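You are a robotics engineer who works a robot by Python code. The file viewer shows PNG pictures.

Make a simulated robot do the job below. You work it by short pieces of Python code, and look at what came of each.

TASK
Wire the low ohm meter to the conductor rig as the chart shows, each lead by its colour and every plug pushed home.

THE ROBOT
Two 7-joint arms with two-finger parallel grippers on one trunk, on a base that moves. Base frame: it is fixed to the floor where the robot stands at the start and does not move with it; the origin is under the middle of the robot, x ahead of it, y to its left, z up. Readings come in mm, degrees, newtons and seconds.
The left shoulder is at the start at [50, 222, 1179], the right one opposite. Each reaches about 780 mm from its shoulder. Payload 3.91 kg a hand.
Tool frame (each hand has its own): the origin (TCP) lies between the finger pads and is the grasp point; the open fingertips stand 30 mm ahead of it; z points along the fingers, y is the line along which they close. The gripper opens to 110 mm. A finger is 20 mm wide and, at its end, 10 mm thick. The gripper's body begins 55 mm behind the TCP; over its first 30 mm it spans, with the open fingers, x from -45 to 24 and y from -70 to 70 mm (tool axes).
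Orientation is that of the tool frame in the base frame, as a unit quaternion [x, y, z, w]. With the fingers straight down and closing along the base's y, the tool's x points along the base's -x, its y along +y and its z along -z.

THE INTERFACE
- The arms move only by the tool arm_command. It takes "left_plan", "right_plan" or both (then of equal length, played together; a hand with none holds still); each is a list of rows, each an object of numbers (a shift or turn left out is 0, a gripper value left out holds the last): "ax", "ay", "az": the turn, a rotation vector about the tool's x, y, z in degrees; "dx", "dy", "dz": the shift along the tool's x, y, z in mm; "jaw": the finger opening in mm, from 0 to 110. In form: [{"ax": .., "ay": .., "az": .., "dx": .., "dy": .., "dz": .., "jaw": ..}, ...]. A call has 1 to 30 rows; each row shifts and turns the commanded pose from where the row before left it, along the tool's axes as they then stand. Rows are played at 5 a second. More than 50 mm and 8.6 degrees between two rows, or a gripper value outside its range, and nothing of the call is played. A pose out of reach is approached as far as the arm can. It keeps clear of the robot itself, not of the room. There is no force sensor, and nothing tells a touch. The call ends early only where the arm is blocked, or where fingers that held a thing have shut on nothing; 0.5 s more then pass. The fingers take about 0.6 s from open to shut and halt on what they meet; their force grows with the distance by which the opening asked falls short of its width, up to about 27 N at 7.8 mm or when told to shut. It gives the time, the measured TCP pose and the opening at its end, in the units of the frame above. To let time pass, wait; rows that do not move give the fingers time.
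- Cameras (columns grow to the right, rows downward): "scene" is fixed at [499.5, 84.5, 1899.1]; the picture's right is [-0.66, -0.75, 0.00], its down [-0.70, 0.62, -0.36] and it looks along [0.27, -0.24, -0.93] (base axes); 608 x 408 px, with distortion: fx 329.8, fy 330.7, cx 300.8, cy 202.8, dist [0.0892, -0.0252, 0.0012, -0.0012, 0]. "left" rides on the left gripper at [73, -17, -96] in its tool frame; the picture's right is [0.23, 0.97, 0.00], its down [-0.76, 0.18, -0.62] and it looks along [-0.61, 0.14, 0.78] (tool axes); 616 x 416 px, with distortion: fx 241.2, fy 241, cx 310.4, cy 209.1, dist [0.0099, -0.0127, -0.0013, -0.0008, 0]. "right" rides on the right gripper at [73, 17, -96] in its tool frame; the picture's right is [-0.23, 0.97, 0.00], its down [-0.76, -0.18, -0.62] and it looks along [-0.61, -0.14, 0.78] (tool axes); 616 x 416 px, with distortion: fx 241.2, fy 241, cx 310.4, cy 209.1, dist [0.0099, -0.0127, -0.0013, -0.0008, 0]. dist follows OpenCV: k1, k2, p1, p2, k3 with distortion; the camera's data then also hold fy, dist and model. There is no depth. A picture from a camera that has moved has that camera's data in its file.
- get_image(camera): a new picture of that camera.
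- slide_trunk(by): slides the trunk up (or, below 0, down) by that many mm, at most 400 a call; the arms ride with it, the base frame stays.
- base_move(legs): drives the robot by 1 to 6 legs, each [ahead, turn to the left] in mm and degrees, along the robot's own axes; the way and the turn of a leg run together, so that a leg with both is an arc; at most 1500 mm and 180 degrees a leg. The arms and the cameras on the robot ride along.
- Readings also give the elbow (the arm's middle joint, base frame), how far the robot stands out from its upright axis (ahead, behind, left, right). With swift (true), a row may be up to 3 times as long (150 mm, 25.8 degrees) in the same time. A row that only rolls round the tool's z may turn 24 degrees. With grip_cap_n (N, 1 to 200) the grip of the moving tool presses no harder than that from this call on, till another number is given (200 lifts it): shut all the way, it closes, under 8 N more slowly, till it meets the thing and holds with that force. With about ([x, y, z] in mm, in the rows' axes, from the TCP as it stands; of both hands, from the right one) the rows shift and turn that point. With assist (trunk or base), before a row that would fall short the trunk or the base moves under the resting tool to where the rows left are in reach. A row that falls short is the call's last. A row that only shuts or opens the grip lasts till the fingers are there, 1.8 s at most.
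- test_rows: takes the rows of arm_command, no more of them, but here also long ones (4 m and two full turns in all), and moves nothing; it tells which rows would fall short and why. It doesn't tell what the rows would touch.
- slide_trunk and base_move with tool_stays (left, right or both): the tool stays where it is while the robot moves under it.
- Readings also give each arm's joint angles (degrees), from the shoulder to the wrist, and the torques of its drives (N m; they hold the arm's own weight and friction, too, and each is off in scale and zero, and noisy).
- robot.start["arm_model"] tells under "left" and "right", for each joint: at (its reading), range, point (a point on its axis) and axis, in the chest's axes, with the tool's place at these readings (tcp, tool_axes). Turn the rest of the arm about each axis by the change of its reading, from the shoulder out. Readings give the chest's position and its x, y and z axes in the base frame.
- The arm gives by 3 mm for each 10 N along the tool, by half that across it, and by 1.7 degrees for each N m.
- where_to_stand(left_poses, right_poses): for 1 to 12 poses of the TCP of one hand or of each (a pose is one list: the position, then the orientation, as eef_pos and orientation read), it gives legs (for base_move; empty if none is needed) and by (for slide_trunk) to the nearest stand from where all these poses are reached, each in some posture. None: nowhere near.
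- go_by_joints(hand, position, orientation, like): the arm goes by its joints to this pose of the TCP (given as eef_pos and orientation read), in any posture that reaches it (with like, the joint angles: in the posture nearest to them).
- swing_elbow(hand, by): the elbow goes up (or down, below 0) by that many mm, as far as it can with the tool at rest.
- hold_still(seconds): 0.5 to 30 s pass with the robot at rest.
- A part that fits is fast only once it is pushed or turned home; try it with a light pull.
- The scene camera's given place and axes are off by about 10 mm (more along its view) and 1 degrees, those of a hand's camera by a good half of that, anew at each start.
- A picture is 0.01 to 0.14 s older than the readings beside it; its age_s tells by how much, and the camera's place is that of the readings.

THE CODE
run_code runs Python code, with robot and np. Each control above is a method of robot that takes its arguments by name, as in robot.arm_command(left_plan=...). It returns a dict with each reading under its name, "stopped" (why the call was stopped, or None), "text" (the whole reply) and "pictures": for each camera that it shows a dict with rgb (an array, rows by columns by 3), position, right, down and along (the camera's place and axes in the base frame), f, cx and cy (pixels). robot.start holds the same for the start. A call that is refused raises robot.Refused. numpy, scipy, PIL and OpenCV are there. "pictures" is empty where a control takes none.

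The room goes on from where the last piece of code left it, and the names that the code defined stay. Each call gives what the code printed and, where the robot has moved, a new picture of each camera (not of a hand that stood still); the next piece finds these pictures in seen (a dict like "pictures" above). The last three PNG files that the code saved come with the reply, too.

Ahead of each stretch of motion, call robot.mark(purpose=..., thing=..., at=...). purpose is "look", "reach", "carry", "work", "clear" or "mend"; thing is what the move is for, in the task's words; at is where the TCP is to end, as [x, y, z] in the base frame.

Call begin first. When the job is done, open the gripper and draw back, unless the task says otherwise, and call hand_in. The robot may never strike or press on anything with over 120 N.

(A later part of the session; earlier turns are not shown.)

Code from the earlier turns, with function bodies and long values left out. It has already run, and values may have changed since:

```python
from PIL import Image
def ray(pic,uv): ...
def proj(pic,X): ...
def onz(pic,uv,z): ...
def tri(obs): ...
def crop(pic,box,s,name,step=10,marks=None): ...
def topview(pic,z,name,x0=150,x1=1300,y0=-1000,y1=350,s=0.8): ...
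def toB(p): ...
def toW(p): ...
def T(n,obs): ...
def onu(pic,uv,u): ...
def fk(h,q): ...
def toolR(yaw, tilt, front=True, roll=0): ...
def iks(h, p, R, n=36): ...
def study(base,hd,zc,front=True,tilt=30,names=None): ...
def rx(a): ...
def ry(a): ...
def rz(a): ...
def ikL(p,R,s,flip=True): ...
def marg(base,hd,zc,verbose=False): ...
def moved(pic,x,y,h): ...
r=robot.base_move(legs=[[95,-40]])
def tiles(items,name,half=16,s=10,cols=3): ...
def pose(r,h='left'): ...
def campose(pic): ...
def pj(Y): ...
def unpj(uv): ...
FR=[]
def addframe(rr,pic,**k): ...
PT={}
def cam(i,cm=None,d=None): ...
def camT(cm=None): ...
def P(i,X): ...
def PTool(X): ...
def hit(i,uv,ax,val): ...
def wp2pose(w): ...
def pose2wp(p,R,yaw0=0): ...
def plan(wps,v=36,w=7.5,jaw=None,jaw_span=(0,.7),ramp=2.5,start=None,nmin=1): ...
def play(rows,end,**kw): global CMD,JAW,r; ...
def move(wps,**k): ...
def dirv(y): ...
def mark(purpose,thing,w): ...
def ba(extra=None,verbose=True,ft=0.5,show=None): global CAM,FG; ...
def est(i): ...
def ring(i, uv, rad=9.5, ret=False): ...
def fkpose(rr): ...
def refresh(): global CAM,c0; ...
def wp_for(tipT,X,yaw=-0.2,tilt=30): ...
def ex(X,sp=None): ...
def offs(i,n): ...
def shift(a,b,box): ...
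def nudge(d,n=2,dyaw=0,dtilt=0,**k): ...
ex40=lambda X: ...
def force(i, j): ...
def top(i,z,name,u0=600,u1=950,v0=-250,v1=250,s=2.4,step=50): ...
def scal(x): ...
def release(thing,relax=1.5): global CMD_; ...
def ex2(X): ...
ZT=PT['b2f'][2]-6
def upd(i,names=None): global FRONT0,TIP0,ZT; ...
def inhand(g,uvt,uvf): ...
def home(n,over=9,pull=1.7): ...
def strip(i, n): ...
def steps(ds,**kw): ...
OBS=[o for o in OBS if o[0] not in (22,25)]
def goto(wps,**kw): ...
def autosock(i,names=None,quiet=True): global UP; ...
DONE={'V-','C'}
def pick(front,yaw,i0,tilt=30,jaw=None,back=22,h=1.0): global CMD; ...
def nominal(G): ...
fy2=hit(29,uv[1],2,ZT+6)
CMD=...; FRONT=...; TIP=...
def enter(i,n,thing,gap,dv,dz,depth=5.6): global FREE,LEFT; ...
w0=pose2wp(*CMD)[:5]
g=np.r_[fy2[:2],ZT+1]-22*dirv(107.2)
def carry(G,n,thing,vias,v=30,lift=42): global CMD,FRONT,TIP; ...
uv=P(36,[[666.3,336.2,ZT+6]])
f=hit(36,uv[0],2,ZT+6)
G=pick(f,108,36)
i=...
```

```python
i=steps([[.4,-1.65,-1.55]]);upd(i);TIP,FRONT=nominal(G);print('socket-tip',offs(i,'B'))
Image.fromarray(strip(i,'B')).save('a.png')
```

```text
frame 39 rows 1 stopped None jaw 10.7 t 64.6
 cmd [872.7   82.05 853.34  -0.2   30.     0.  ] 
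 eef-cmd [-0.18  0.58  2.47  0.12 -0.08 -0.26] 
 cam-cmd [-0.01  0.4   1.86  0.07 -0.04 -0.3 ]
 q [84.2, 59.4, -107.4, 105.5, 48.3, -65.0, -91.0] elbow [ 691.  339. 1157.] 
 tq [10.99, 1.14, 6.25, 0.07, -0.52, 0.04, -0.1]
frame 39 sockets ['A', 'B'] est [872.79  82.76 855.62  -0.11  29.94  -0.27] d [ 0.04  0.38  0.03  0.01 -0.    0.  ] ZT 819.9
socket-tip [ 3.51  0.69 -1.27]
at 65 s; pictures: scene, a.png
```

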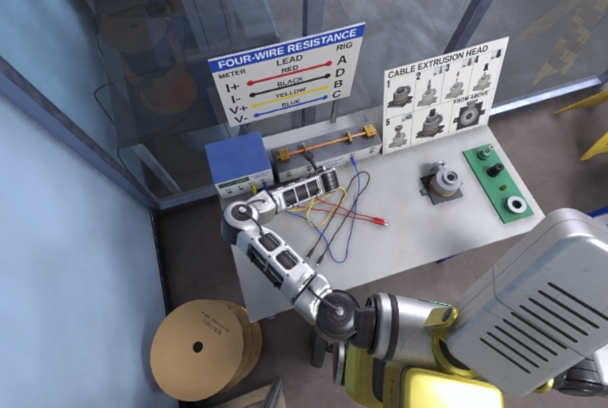

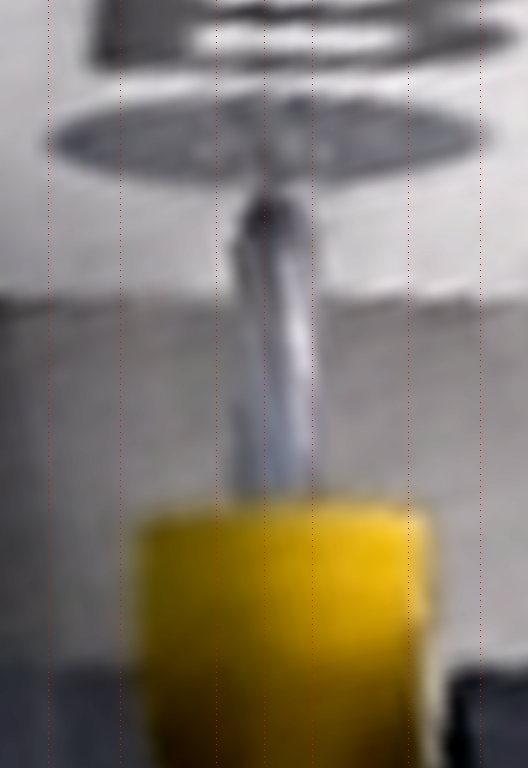

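```python
j=enter(39,'B','push yellow plug into rig B',2.4,.3,-.9)
```

```text
frame 40 rows 4 stopped None jaw 10.7 t 65.9
 cmd [880.7   82.35 852.44  -0.2   30.     0.  ] 
 eef-cmd [-1.44  1.86  2.57  0.12 -0.08 -0.26] 
 cam-cmd [-1.16  0.47  3.58  0.15 -0.03 -0.32]
 q [84.5, 58.8, -108.2, 103.6, 48.9, -63.7, -91.6] elbow [ 688.  335. 1160.] 
 tq [12.12, 0.86, 5.94, -0.45, -1.02, 0.31, -0.11]
frame 40 sockets [] est [879.59  83.35 854.56  -0.07  29.94  -0.29] d None ZT 819.9
socket-tip [-3.29  0.07 -0.21] F [ 3.41 -1.1  -1.58]
at 66 s; pictures: scene, left, a.png
```

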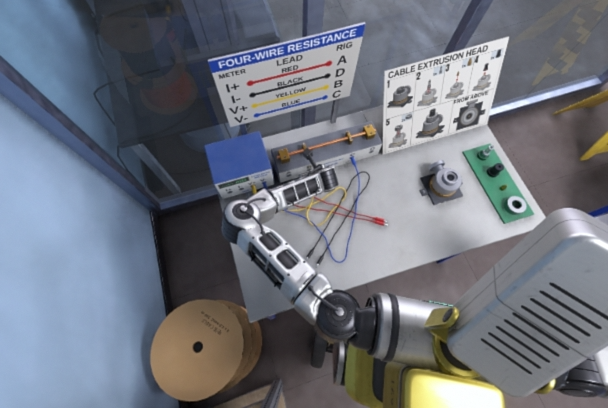

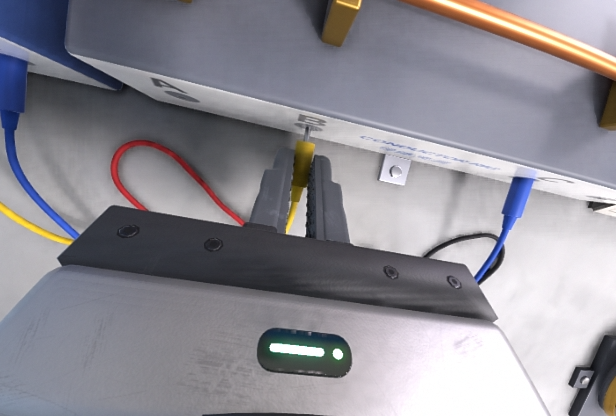

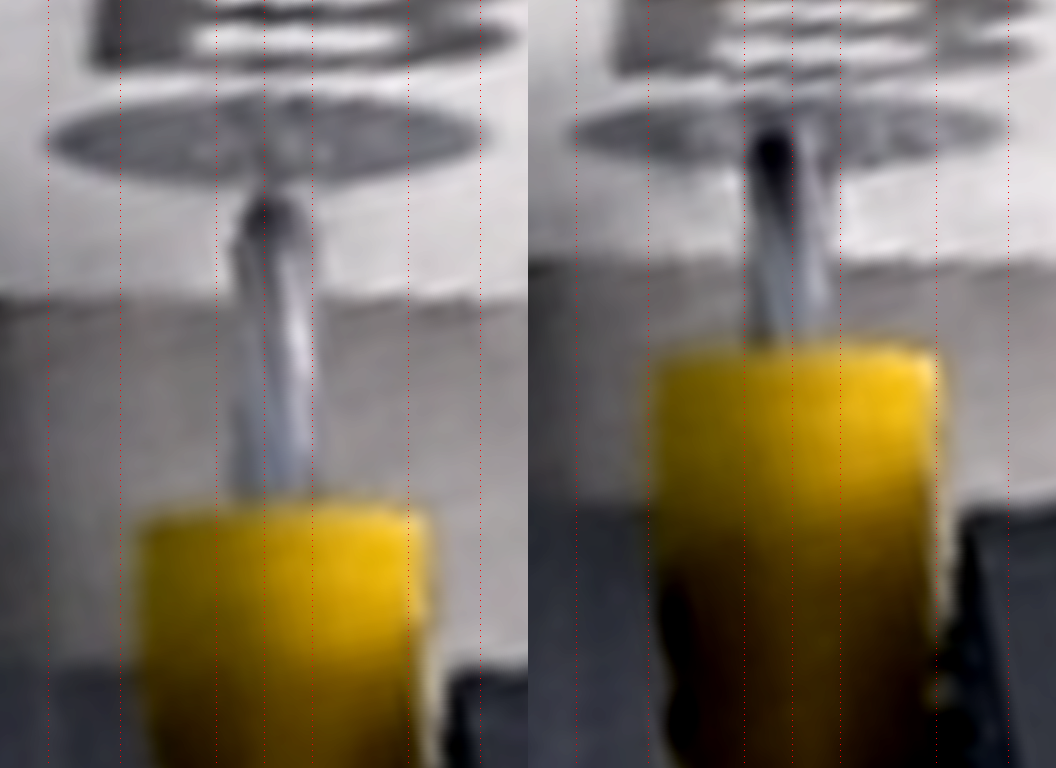

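```python
home('B',over=10,pull=2.0)
top(r['pictures']['scene'] if 'scene' in r['pictures'] else robot.get_image(camera='scene')['pictures']['scene'],ZT+4,'c.png',u0=530,v0=-300,v1=420,s=1.7)
```

```text
frame 41 rows 4 stopped None jaw 10.7 t 66.9
 cmd [898.6   82.35 852.84  -0.2   30.     0.  ] 
 eef-cmd [-8.59  1.51  0.96  0.09 -1.19 -0.13] 
 cam-cmd [-9.57  0.87  1.61  0.01 -1.25 -0.06]
 q [84.6, 57.8, -107.7, 100.1, 51.9, -62.5, -95.0] elbow [ 690.  331. 1157.] 
 tq [17.34, 2.86, 8.69, -3.68, -3.3, 1.01, -0.13]
frame 41 sockets [] est [888.99  83.12 854.16  -0.15  28.78  -0.09] d None ZT 819.9
socket-tip [-12.78   0.37   0.92] F [15.65 -2.96  0.28]
frame 42 rows 3 stopped None jaw 10.7 t 67.6
 cmd [886.6   82.35 852.44  -0.2   30.     0.  ] 
 eef-cmd [ 1.43  0.44  1.09  0.26  0.12 -0.13] 
 cam-cmd [ 1.94  0.43  1.94  0.12  0.26 -0.02]
 q [84.2, 58.3, -107.8, 101.7, 49.2, -63.1, -92.9] elbow [ 691.  334. 1157.] 
 tq [11.61, 0.2, 6.3, 0.89, -0.3, 0.17, -0.07]
frame 42 sockets [] est [888.32  83.12 853.21  -0.01  30.19  -0.08] d None ZT 819.9
socket-tip [-12.     0.29   0.99] F [-2.14 -0.59  1.41]
at 68 s; pictures: scene, left, b.png, c.png
```

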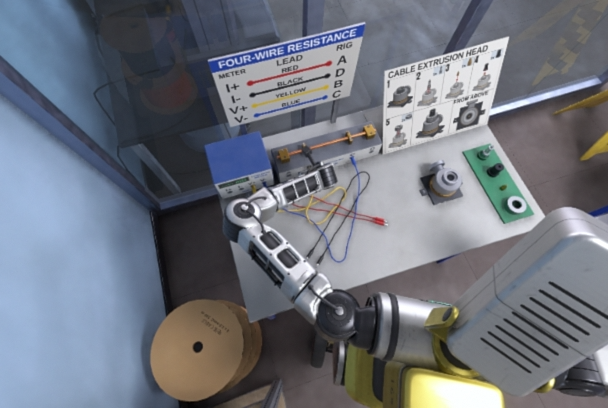

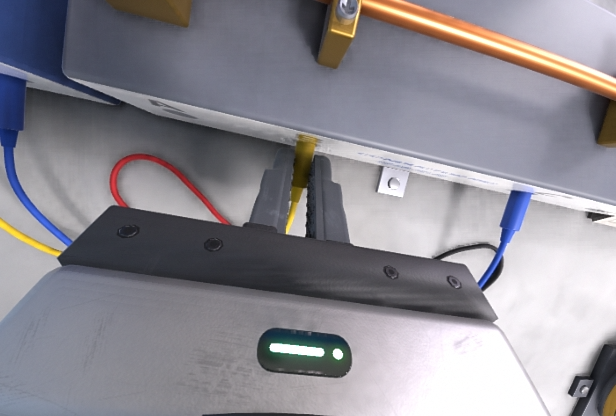

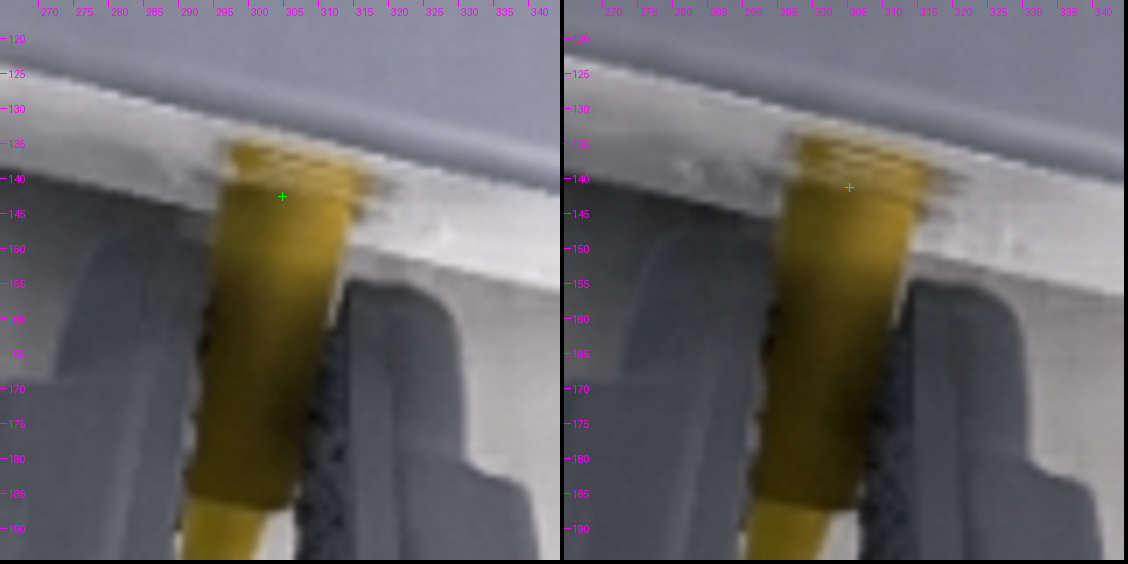

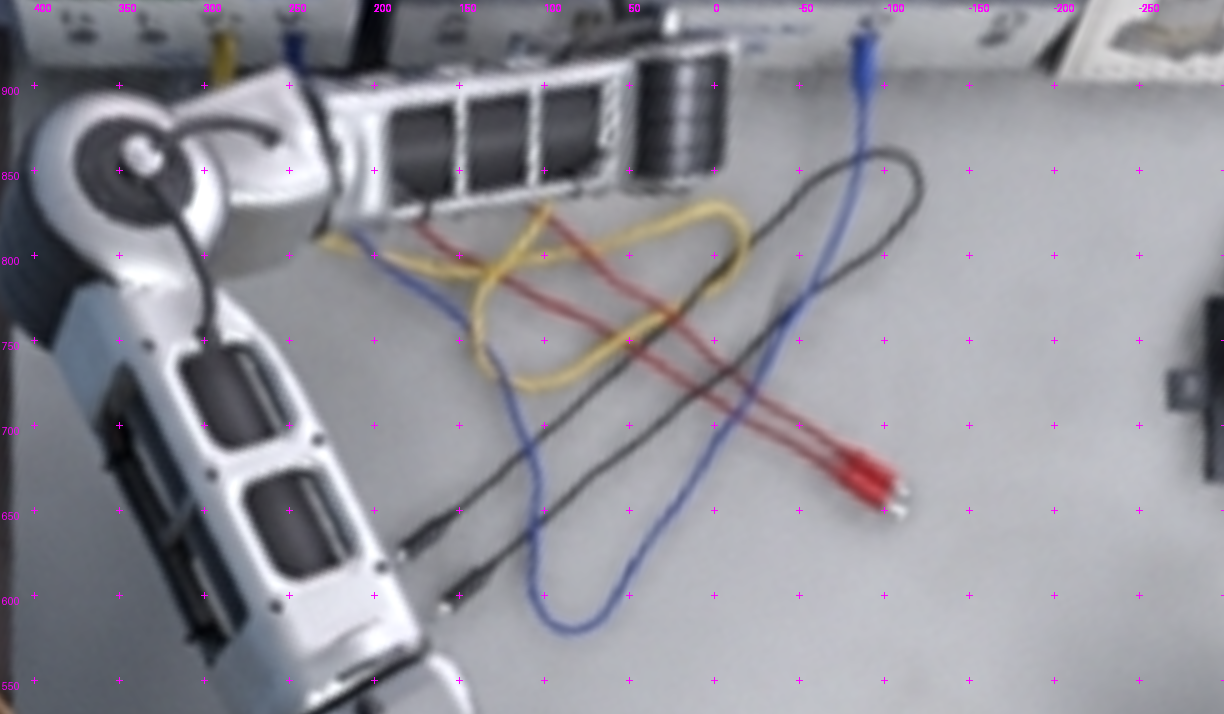

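```python
DONE.add('B');k=release('yellow plug in rig B',relax=2)
w0=pose2wp(*CMD)[:5];g=np.r_[PT['k1f'][:2],ZT+1]-22*dirv(126)
mark('reach','first black lead plug',[*g,126,30])
i=goto([w0+[-14,0,50,0,0],[780,115,905,35,30],[650,150,890,120,30],[*(g+[0,0,27]-4*dirv(126)),126,30]])
if i:
    upd(i,());top(i,ZT+6,'b.png',u0=575,u1=675,v0=110,v1=210,s=9,step=10)
```

```text
frame 43 rows 2 stopped None jaw 23.6 t 68.1
 cmd [888.6   82.35 852.44  -0.2   30.     0.  ] 
 eef-cmd [-0.69  0.15  1.11  0.25  0.26 -0.11] 
 cam-cmd [-0.19  0.6   2.12  0.06  0.26 -0.14]
 q [84.2, 58.2, -107.8, 101.7, 49.1, -63.1, -92.8] elbow [ 691.  334. 1157.] 
 tq [11.63, 1.8, 6.14, 0.72, -0.55, 0.12, -0.09]
frame 44 rows 20 stopped None jaw 23.6 t 72.6
 cmd [639.12 162.36 847.9  126.    30.     0.  ] 
 eef-cmd [ 1.2   1.52  0.63 -0.13  0.06 -0.25] 
 cam-cmd [ 0.41  1.63 -0.17 -0.09 -0.1  -0.22]
 q [78.9, 62.0, -105.7, 120.5, 88.8, -95.9, 34.3] elbow [ 678.  353. 1144.] 
 tq [8.59, 1.69, 4.84, 0.87, 0.32, -0.44, -0.15]
frame 44 sockets [] est [639.64 163.96 848.26 125.89  29.98  -0.24] d None ZT 819.9
at 73 s; pictures: scene, left, b.png
```

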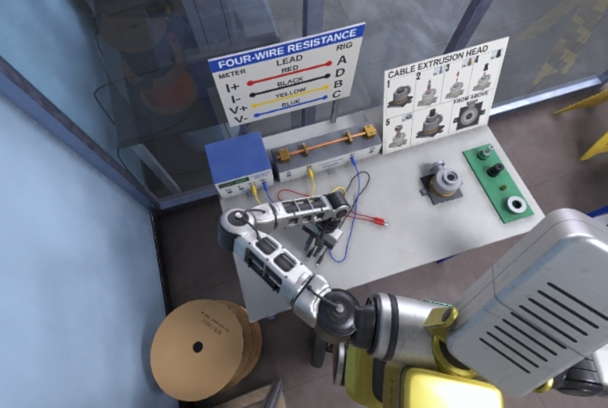

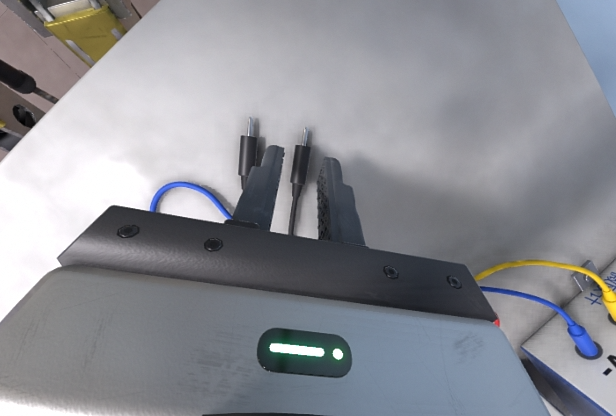

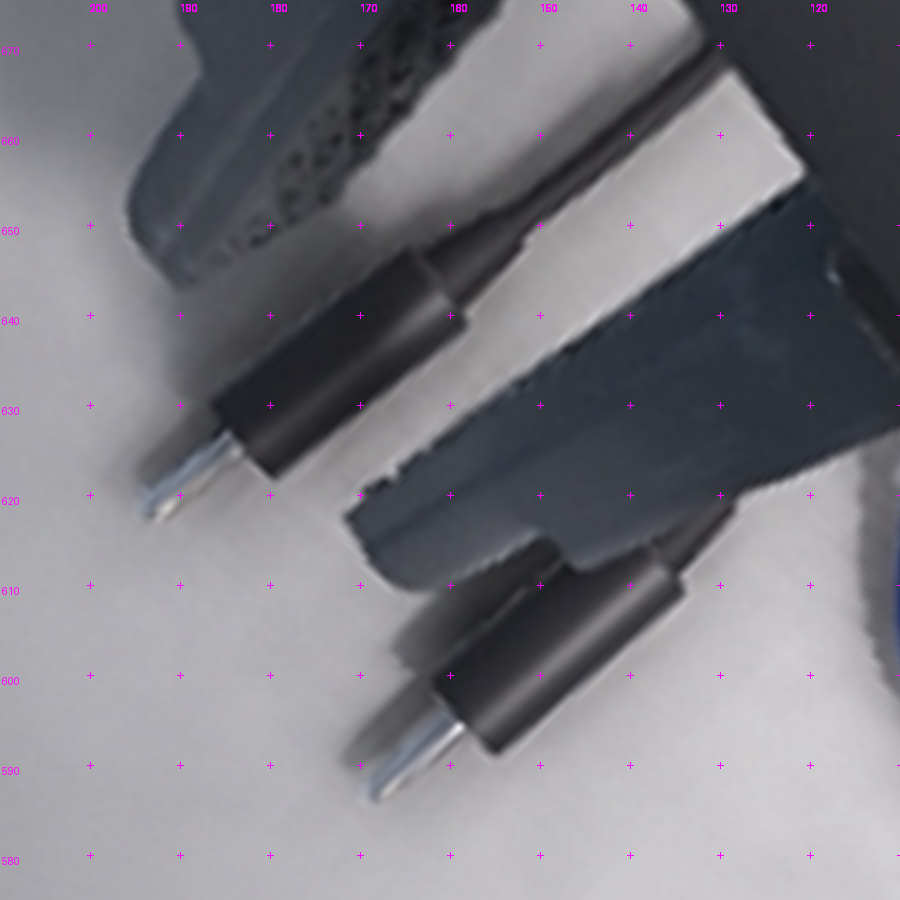

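```python
G=pick(np.array([625.8,183.2]),129.1,44);upd(G,())
if 9<r['left_gripper_width']<11.5: i=carry(G,'I-','black lead plug to meter I-',[[720,265,868,75,30],[805,325,864,12,30]],lift=34)
```

```text
frame 45 rows 6 stopped None jaw 10.3 t 74.2
 cmd [639.67 166.13 820.9  129.1   30.    -0.  ] 
 eef-cmd [-0.21  0.34 -0.8   0.16 -0.22  0.15] 
 cam-cmd [-0.34 -1.41 -1.22  0.02 -0.18  0.1 ]
 q [76.8, 61.2, -108.4, 117.1, 87.4, -91.1, 34.8] elbow [ 683.  350. 1136.] 
 tq [8.75, 2.16, 4.95, 1.06, 0.42, -0.49, -0.09]
frame 45 sockets [] est [639.2  165.7  820.22 129.19  29.8    0.12] d None ZT 819.9
frame 46 rows 21 stopped None jaw 10.3 t 78.8
 cmd [873.58 328.7  853.74  -0.2   30.     0.  ] 
 eef-cmd [ 0.52 -0.86  0.01  0.    0.27 -0.16] 
 cam-cmd [ 0.13 -0.89 -1.55 -0.07  0.27 -0.13]
 q [82.5, 96.2, -108.7, 104.3, 57.5, -42.6, -126.7] elbow [ 552.  471. 1175.] 
 tq [4.43, 2.83, 5.96, 0.2, -0.38, 0.32, -0.07]
frame 46 sockets ['I+', 'I-', 'A'] est [873.77 327.79 853.37  -0.23  30.28  -0.17] d [ 0.03  0.18  0.34 -0.03 -0.01  0.01] ZT 819.92
socket-tip [ 3.86  0.89 -0.39]
at 79 s; pictures: scene, left, a.png, b.png
```

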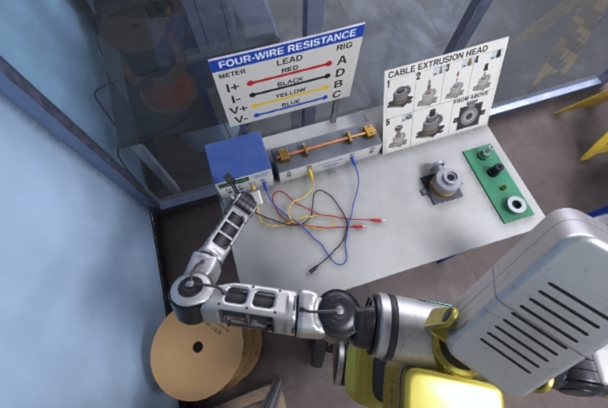

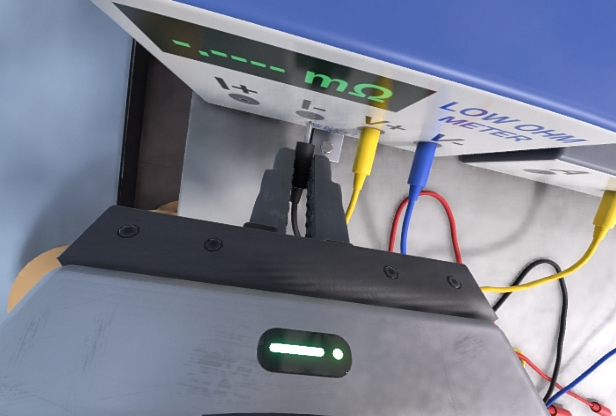

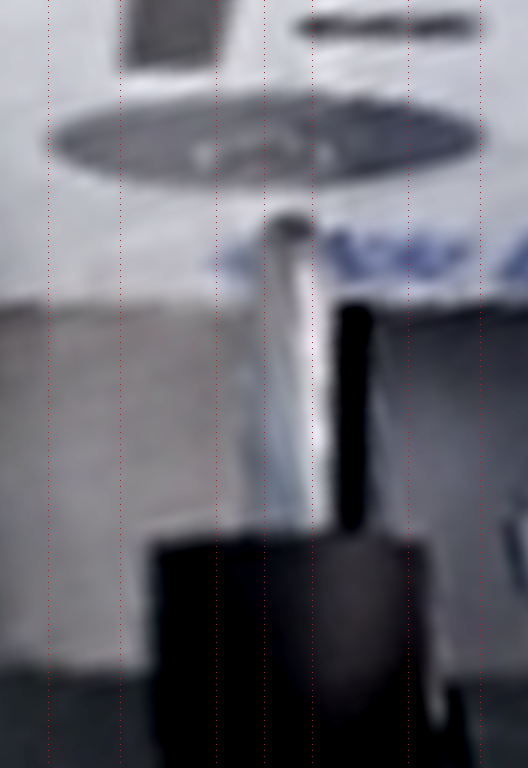

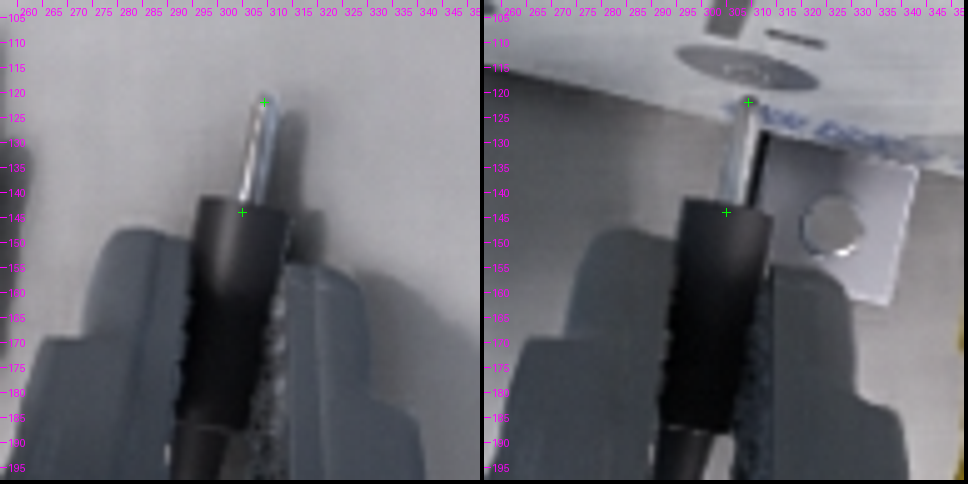

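```python
j=enter(46,'I-','push black plug into meter I-',3.1,1.0,.2)
```

```text
frame 47 rows 4 stopped None jaw 10.3 t 80.5
 cmd [882.28 329.7  853.94  -0.2   30.     0.  ] 
 eef-cmd [-2.54 -1.52  0.32  0.06 -0.6  -0.11] 
 cam-cmd [-1.33 -0.83  0.22 -0.08 -0.55 -0.12]
 q [82.5, 95.0, -108.0, 102.1, 60.1, -43.0, -129.0] elbow [ 560.  469. 1174.] 
 tq [5.58, 2.47, 6.84, -1.36, -0.76, 0.63, -0.11]
frame 47 sockets [] est [880.45 328.56 854.16  -0.21  29.43  -0.12] d None ZT 819.92
socket-tip [-2.9   0.13 -0.66] F [ 4.85  0.96 -1.2 ]
at 81 s; pictures: scene, left, a.png
```

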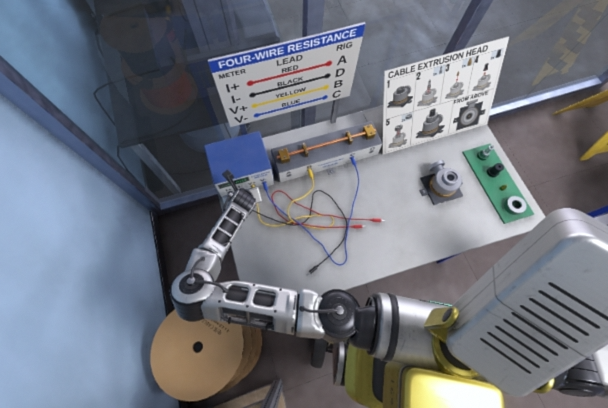

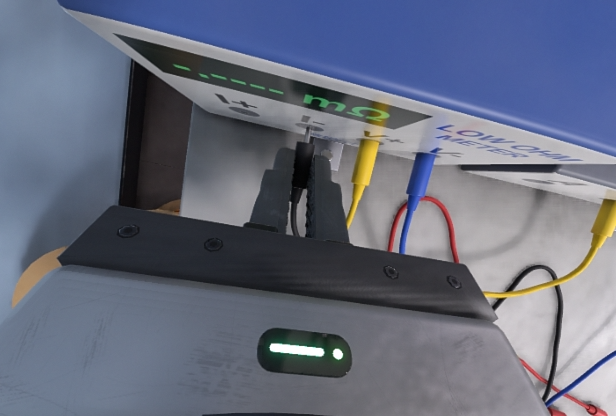

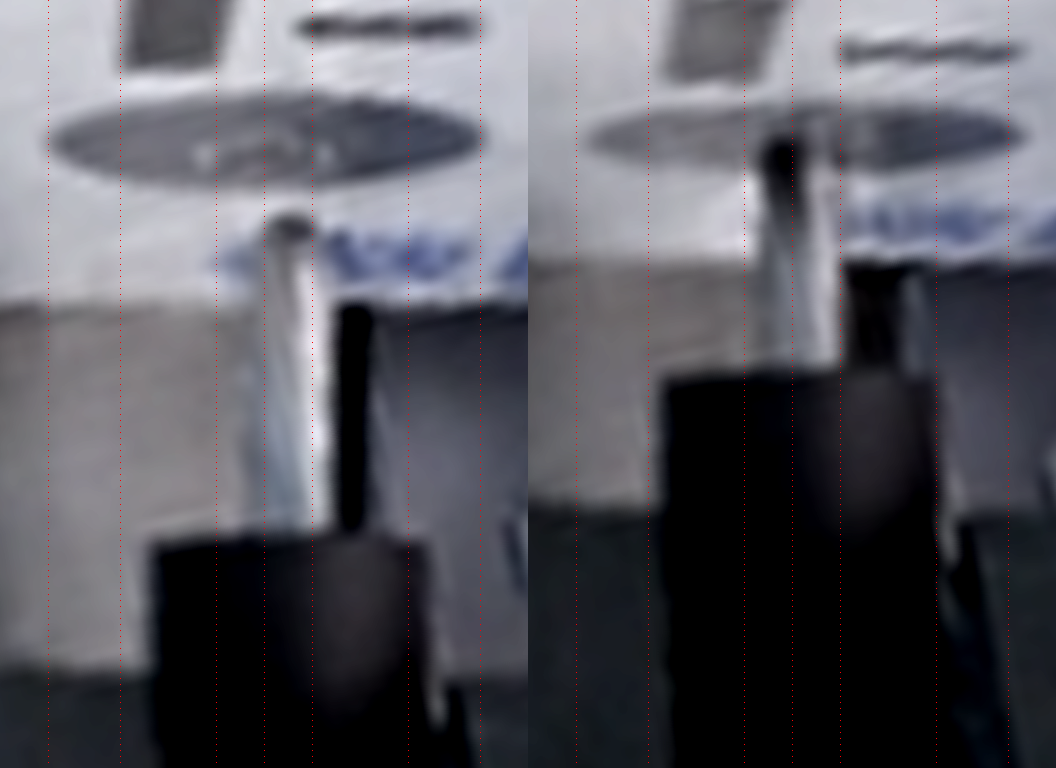

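```python
home('I-',over=10,pull=2.0)
def scn(): return robot.get_image(camera='scene')['pictures']['scene']
top(scn(),ZT+4,'c.png',u0=500,v0=-300,v1=420,s=1.7)
```

```text
frame 48 rows 4 stopped None jaw 10.3 t 81.6
 cmd [900.18 329.7  854.34  -0.2   30.     0.  ] 
 eef-cmd [-10.78   0.2   -0.68  -0.1   -1.58  -0.04] 
 cam-cmd [-9.29 -0.86  0.6  -0.07 -1.66  0.01]
 q [82.5, 92.6, -107.4, 98.4, 63.8, -43.6, -132.2] elbow [ 571.  460. 1172.] 
 tq [10.62, 0.89, 11.33, -3.63, -2.36, 2.44, -0.09]
frame 48 sockets [] est [890.93 329.28 854.19  -0.28  28.38  -0.01] d None ZT 819.92
socket-tip [-13.48  -0.54  -0.03] F [17.43  1.49  1.89]
frame 49 rows 3 stopped None jaw 10.3 t 82.4
 cmd [888.18 329.7  853.94  -0.2   30.     0.  ] 
 eef-cmd [ 3.    0.24 -0.3   0.02  0.13 -0.07] 
 cam-cmd [ 2.43 -0.58  0.87 -0.11  0.06 -0.11]
 q [81.9, 93.8, -107.4, 100.3, 60.5, -42.2, -129.5] elbow [ 567.  464. 1172.] 
 tq [4.29, 4.16, 5.01, 0.07, -0.2, -0.05, -0.05]
frame 49 sockets [] est [890.5  329.14 854.    -0.24  30.1   -0.09] d None ZT 819.92
socket-tip [-12.89  -0.43  -0.91] F [-1.9   0.86 -0.16]
at 82 s; pictures: scene, left, b.png, c.png
```

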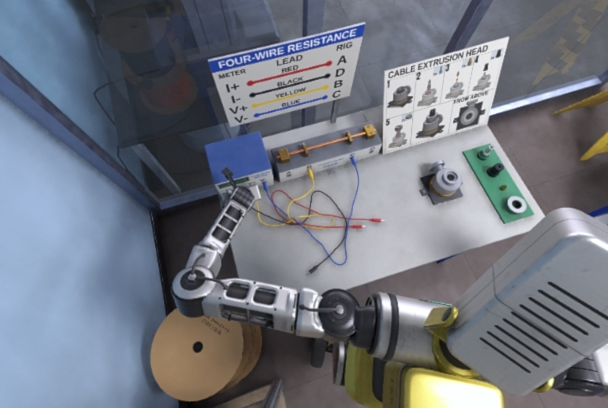

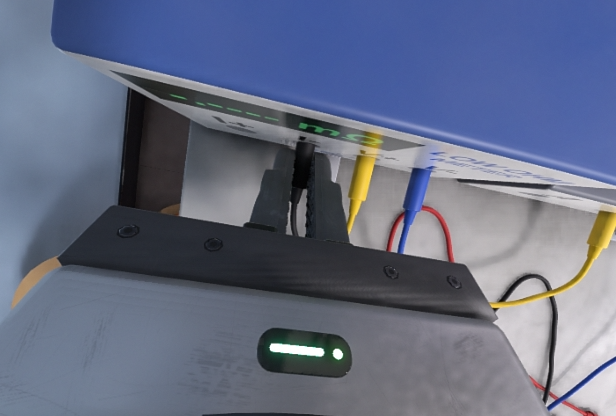

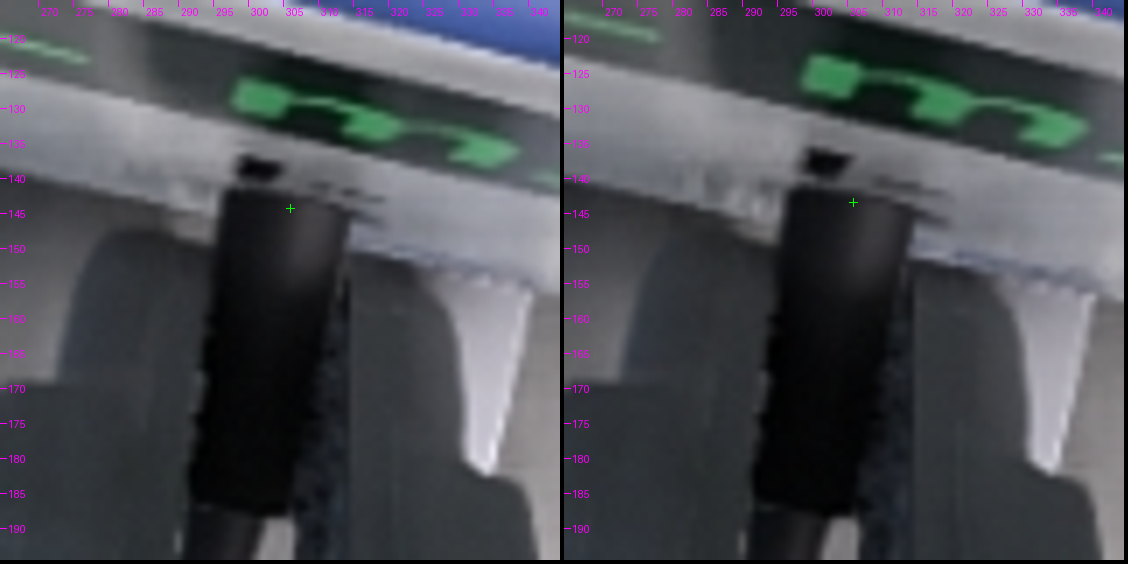

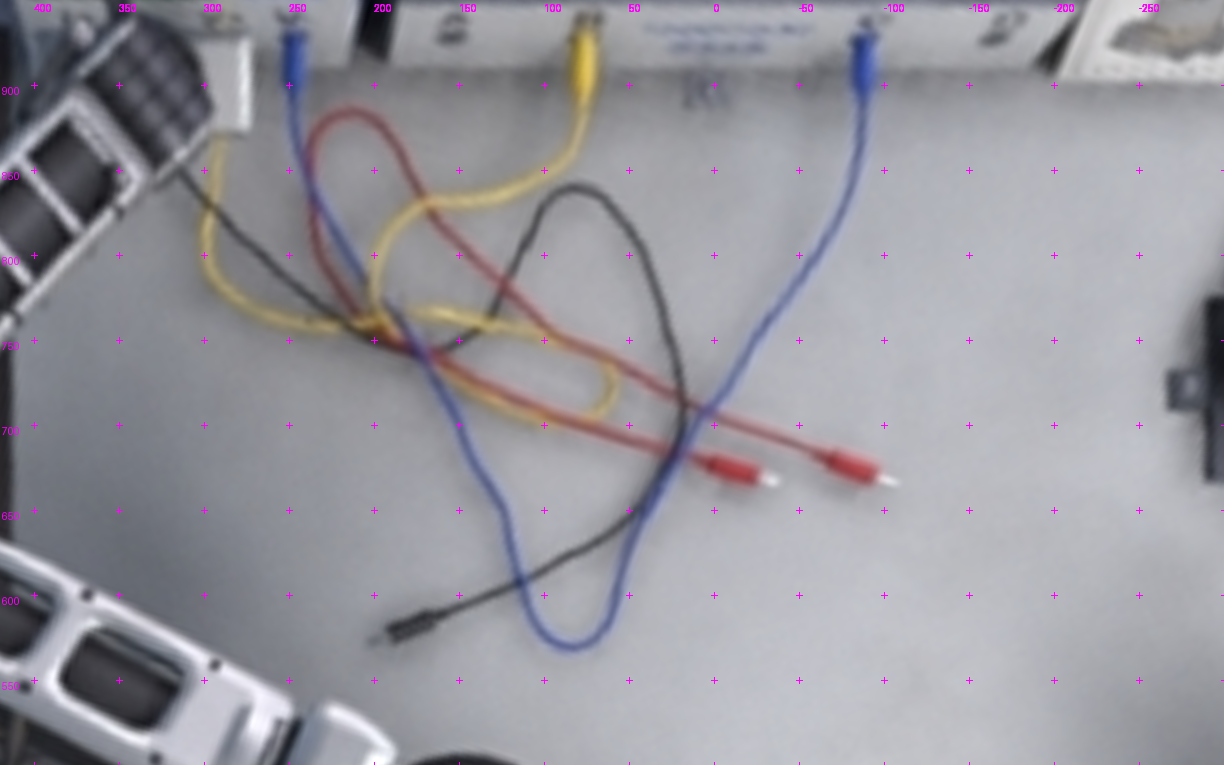

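```python
DONE.add('I-');k=release('black plug in meter I-',relax=2)
w0=pose2wp(*CMD)[:5];g=np.r_[576,191,ZT+1]-22*dirv(109)
mark('reach','second black lead plug',[*g,109,30])
i=goto([w0+[-14,0,50,0,0],[770,280,915,35,30],[605,165,895,104,30],[*(g+[0,0,27]-4*dirv(109)),109,30]])
if i:
    upd(i,());top(i,ZT+6,'b.png',u0=535,u1=635,v0=120,v1=220,s=9,step=10)
```

```text
frame 50 rows 2 stopped None jaw 24.3 t 82.8
 cmd [890.18 329.7  853.94  -0.2   30.     0.  ] 
 eef-cmd [ 0.16  1.76  0.41  0.    0.27 -0.16] 
 cam-cmd [ 0.54  0.76 -0.35 -0.04  0.13 -0.22]
 q [81.8, 93.8, -107.4, 100.0, 60.7, -42.0, -129.7] elbow [ 564.  465. 1171.] 
 tq [5.14, 2.07, 6.01, -0.39, -0.18, 0.35, -0.09]
frame 51 rows 18 stopped None jaw 24.3 t 86.8
 cmd [584.46 166.42 847.92 109.    30.     0.  ] 
 eef-cmd [-0.85 -0.09 -0.19  0.34  0.1  -0.17] 
 cam-cmd [-0.57 -0.42  0.07  0.31 -0.08 -0.06]
 q [73.1, 58.7, -105.2, 133.5, 80.2, -99.8, 36.2] elbow [ 684.  338. 1126.] 
 tq [8.18, 3.37, 3.81, 1.36, 0.37, -0.41, -0.12]
frame 51 sockets [] est [583.76 166.22 847.62 109.33  30.01  -0.12] d None ZT 819.92
at 87 s; pictures: scene, left, b.png
```

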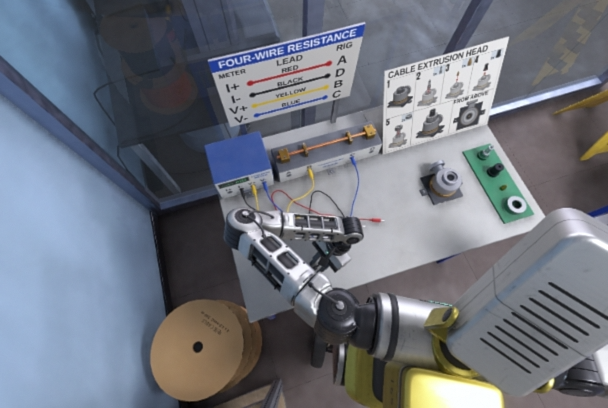

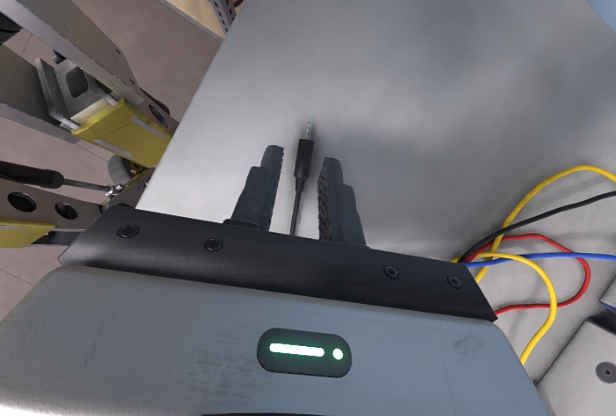

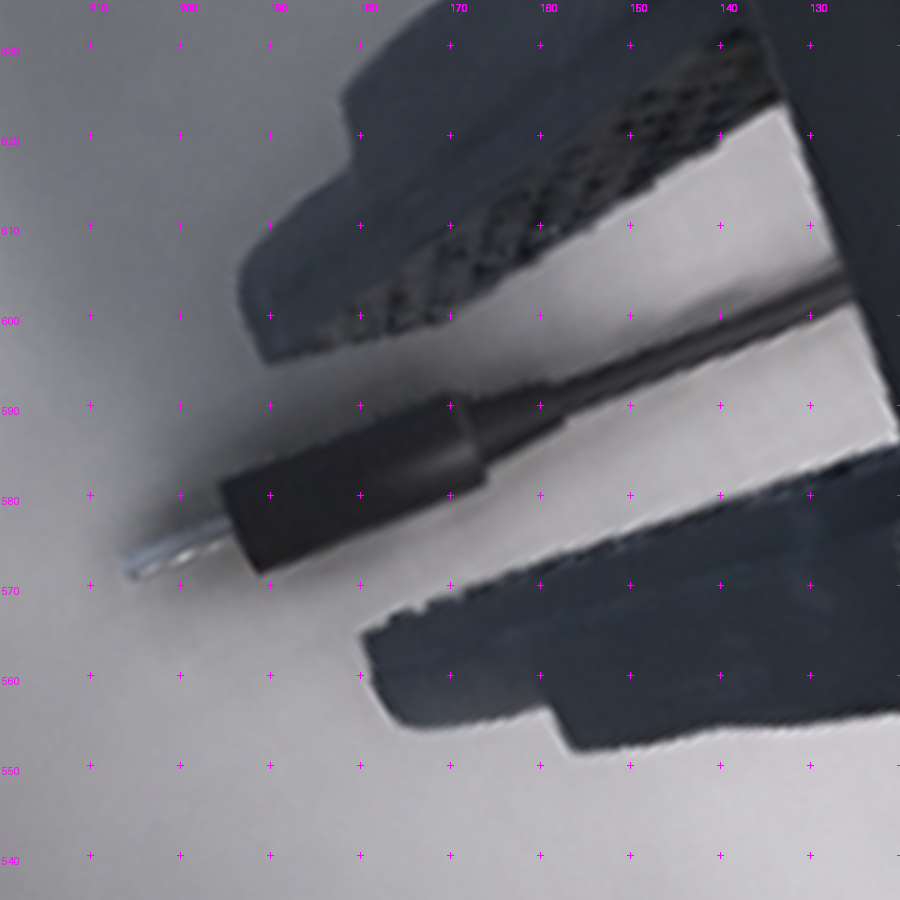

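```python
G=pick(np.array([576.3,193.5]),111.8,51);upd(G,())
if 9<r['left_gripper_width']<11.5: i=carry(G,'D','black lead plug to rig D',[[720,150,895,55,30],[790,-90,895,2,30]],lift=34)
```

```text
frame 52 rows 6 stopped None jaw 10.2 t 88.5
 cmd [584.47 173.07 820.92 111.8   30.     0.  ] 
 eef-cmd [ 0.72 -0.88  0.41 -0.22  0.1   0.06] 
 cam-cmd [ 2.23  1.03 -0.58 -0.35 -0.07  0.11]
 q [69.7, 59.4, -106.8, 130.3, 76.3, -96.3, 35.3] elbow [ 682.  343. 1117.] 
 tq [7.3, 2.45, 3.86, 1.53, 0.4, -0.49, -0.07]
frame 52 sockets [] est [585.74 173.22 820.66 111.51  30.01   0.08] d None ZT 819.92
frame 53 rows 22 stopped None jaw 10.2 t 93.4
 cmd [ 871.34 -151.72  854.28   -0.2    30.      0.  ] 
 eef-cmd [-0.81 -0.05  0.52  0.03 -0.22 -0.15] 
 cam-cmd [ 0.41  0.99 -0.1   0.01 -0.25 -0.15]
 q [84.1, 15.3, -105.8, 68.2, 59.5, -69.8, -88.0] elbow [ 709.  116. 1140.] 
 tq [16.39, 0.02, 5.54, -1.23, -0.53, 0.04, -0.13]
frame 53 sockets ['D'] est [ 870.99 -151.64  855.62   -0.18   29.76   -0.15] d [-0.17 -0.16 -0.03 -0.    0.   -0.  ] ZT 819.89
socket-tip [ 4.33 -0.07 -1.83]
at 93 s; pictures: scene, left, a.png, b.png
```

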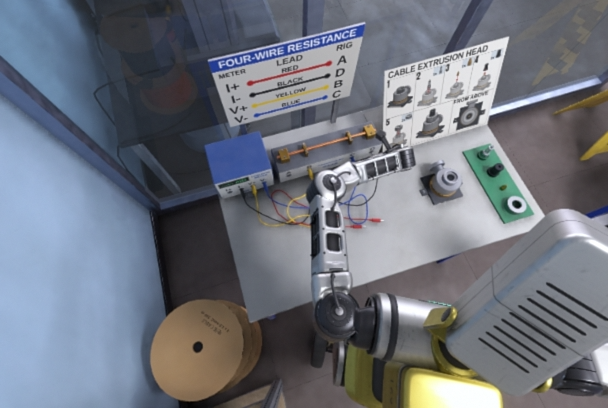

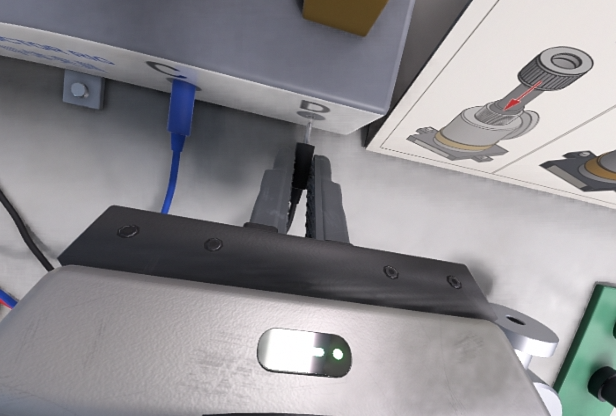

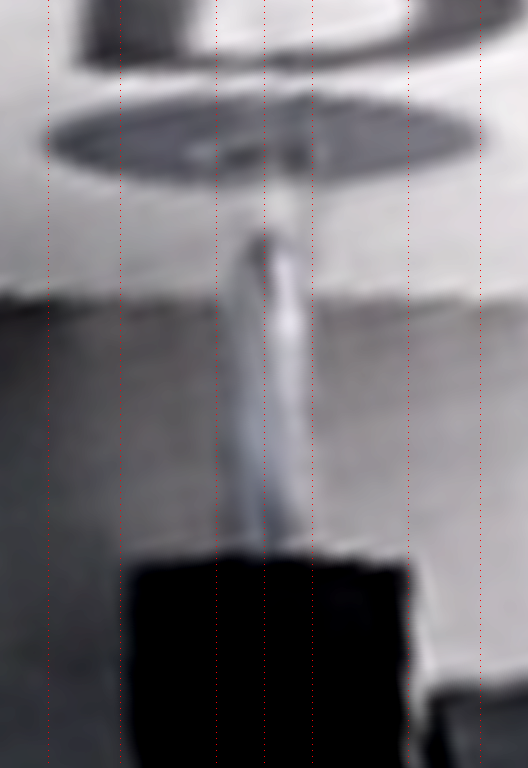

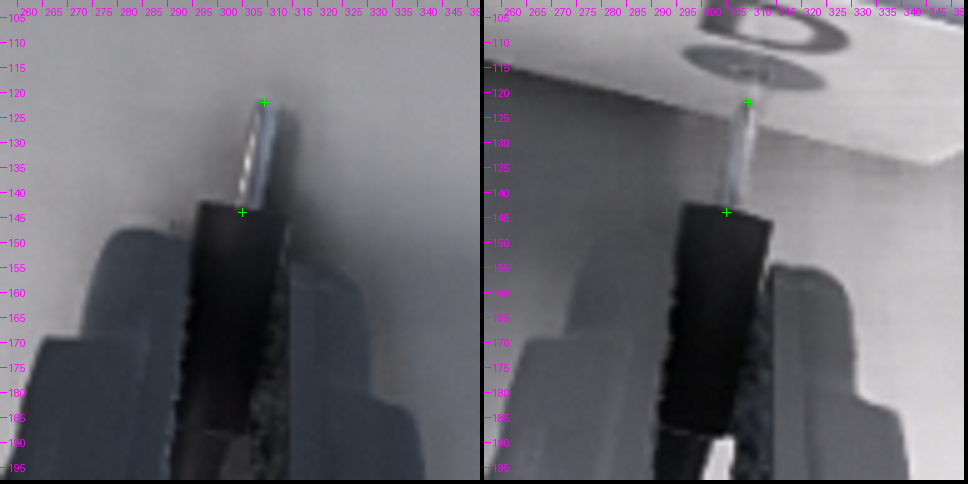

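```python
for k in (45,46,51,52,53): print(k,FR[k]['r']['chest position'],FR[k]['r']['trunk travel left (down, up)'],FR[k]['p1']-FR[k]['p'],FR[k]['p2']-FR[k]['p'])
Xb=np.array([899.5,3.7,ZT+6.5])
tiles([(FR[k]['pic'],P(k,Xb)[0]+[0,3],P(k,Xb)) for k in (19,21,24,38,39,53)],'a.png',half=25,s=8)
```

```text
45 [264.6, -86.8, 1178.4] [-421.0, 61.0] [ 0.29  0.8  -0.14] [ 0.16 -1.06 -0.53]
46 [264.4, -88.5, 1178.6] [-421.0, 61.0] [0.44 0.17 0.73] [-0.06  0.21 -0.8 ]
51 [264.4, -89.2, 1180.0] [-421.0, 61.0] [-0.15  0.07  0.1 ] [ 0.12 -0.22  0.43]
52 [264.4, -89.2, 1180.0] [-421.0, 61.0] [-0.55 -1.07  0.68] [ 0.94  0.87 -0.25]
53 [263.8, -88.4, 1176.3] [-421.0, 61.0] [-0.64 -0.28 -0.85] [ 0.58  0.73 -1.45]
at 93 s; pictures: a.png
```

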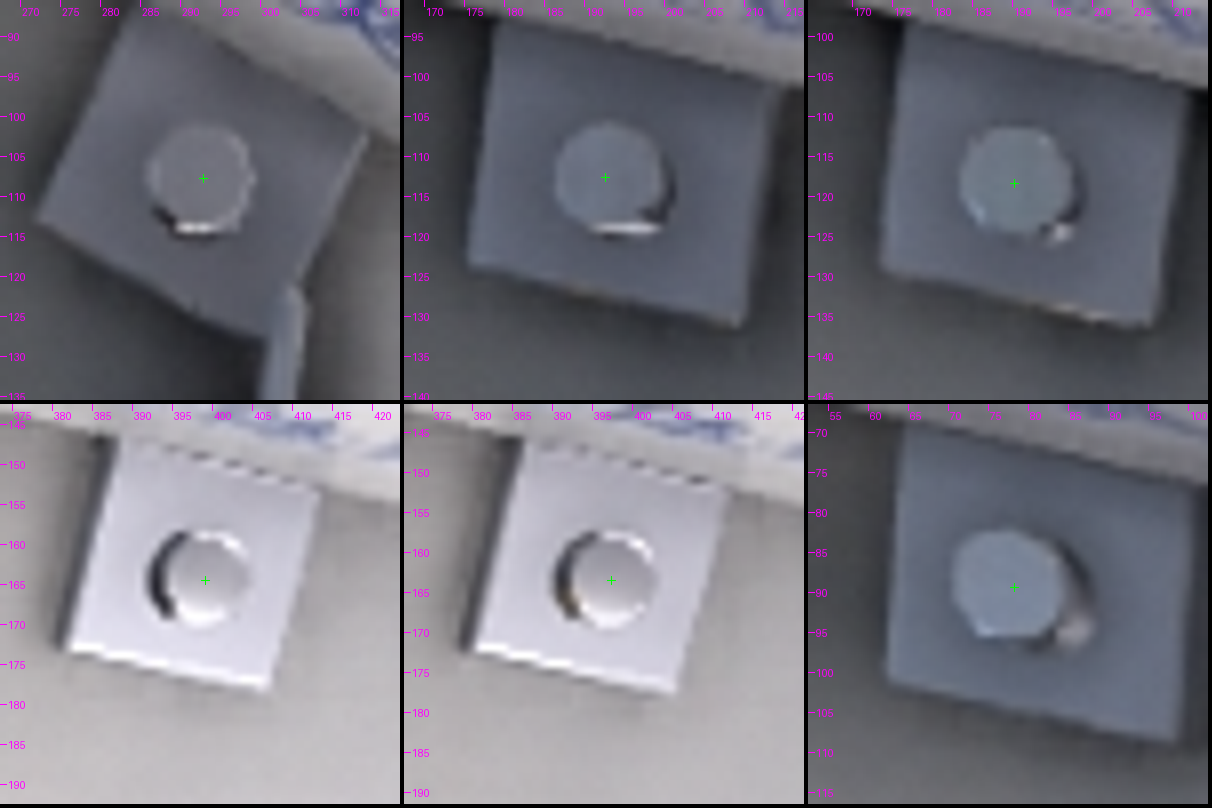

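```python
for k,a,b in [(19,(292.5,107.3),(271.3,112.8)),(21,(192.9,112.3),(175.3,123.3)),(24,(190.4,117.9),(173.2,129.2)),(38,(399.3,164.3),(381.4,173.1)),(39,(397.7,163.3),(379.9,172.6)),(53,(77.4,88.7),(61.9,101.1))]:
    OBS+=[(k,'bolt',a),(k,'rtabl',b)]
FR[53]['sp']=.9
ba(ex2,show=('bolt','D','B'));upd(53,());TIP,FRONT=nominal(G);print(offs(53,'D'))
for k in (8,24,31,39,46): print(k,pose2wp(*est(k)))
```

```text
cam [  2.59   6.21 -12.67  -0.56  -0.28  -0.27] +- [0.47 0.17 0.69 0.1  0.05 0.05] fg [ 0.79  9.86 29.97] [0.16 0.13 0.46] rms 0.14 cost 67.8 dof 168
tool res 0.6
B [912.06  83.69 859.02] [0.23 0.21 0.76]
D [ 910.95 -151.66  858.98] [0.28 0.25 0.76]
bolt [899.74   3.7  826.55] [0.26 0.22 0.84]
d 38 [-0.15  0.12 -0.16 -0.01  0.01  0.01]
d 39 [ 0.07  0.49 -0.1   0.02 -0.    0.01]
d 46 [ 0.01  0.18  0.36 -0.03 -0.01  0.01]
d 53 [-0.18 -0.27 -0.45 -0.01  0.01  0.01]
frame 53 sockets [] est [ 870.99 -151.76  855.19   -0.17   29.76   -0.16] d [-0.18 -0.27 -0.45 -0.01  0.01  0.01] ZT 819.98
[ 4.27  0.01 -1.39]
8 [874.89 248.79 854.2    0.02  29.79   0.02]
24 [873.74 -76.78 852.07  -0.31  30.1   -0.22]
31 [872.93 289.63 854.19  -0.1   30.07  -0.53]
39 [872.8   82.94 855.52  -0.1   29.94  -0.26]
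46 [873.69 327.83 853.38  -0.23  30.28  -0.17]
at 93 s; pictures: none, as the robot has not moved
```

```python
j=enter(53,'D','push black plug into rig D',4.1,.15,-.8)
```

```text
frame 54 rows 4 stopped None jaw 10.2 t 94.5
 cmd [ 881.04 -151.57  853.48   -0.2    30.      0.  ] 
 eef-cmd [-2.61 -0.17  1.51  0.26 -0.34 -0.23] 
 cam-cmd [-1.25  0.03  0.84  0.17 -0.38 -0.07]
 q [83.8, 14.8, -105.4, 65.6, 60.1, -69.1, -89.9] elbow [ 711.  115. 1139.] 
 tq [16.97, 1.06, 5.52, -1.13, -1.11, 0.33, -0.09]
frame 54 sockets [] est [ 879.42 -151.79  855.8     0.02   29.64   -0.15] d None ZT 819.98
socket-tip [-4.18 -0.08 -1.92] F [ 2.47 -1.28 -0.16]
at 94 s; pictures: scene, left, a.png
```

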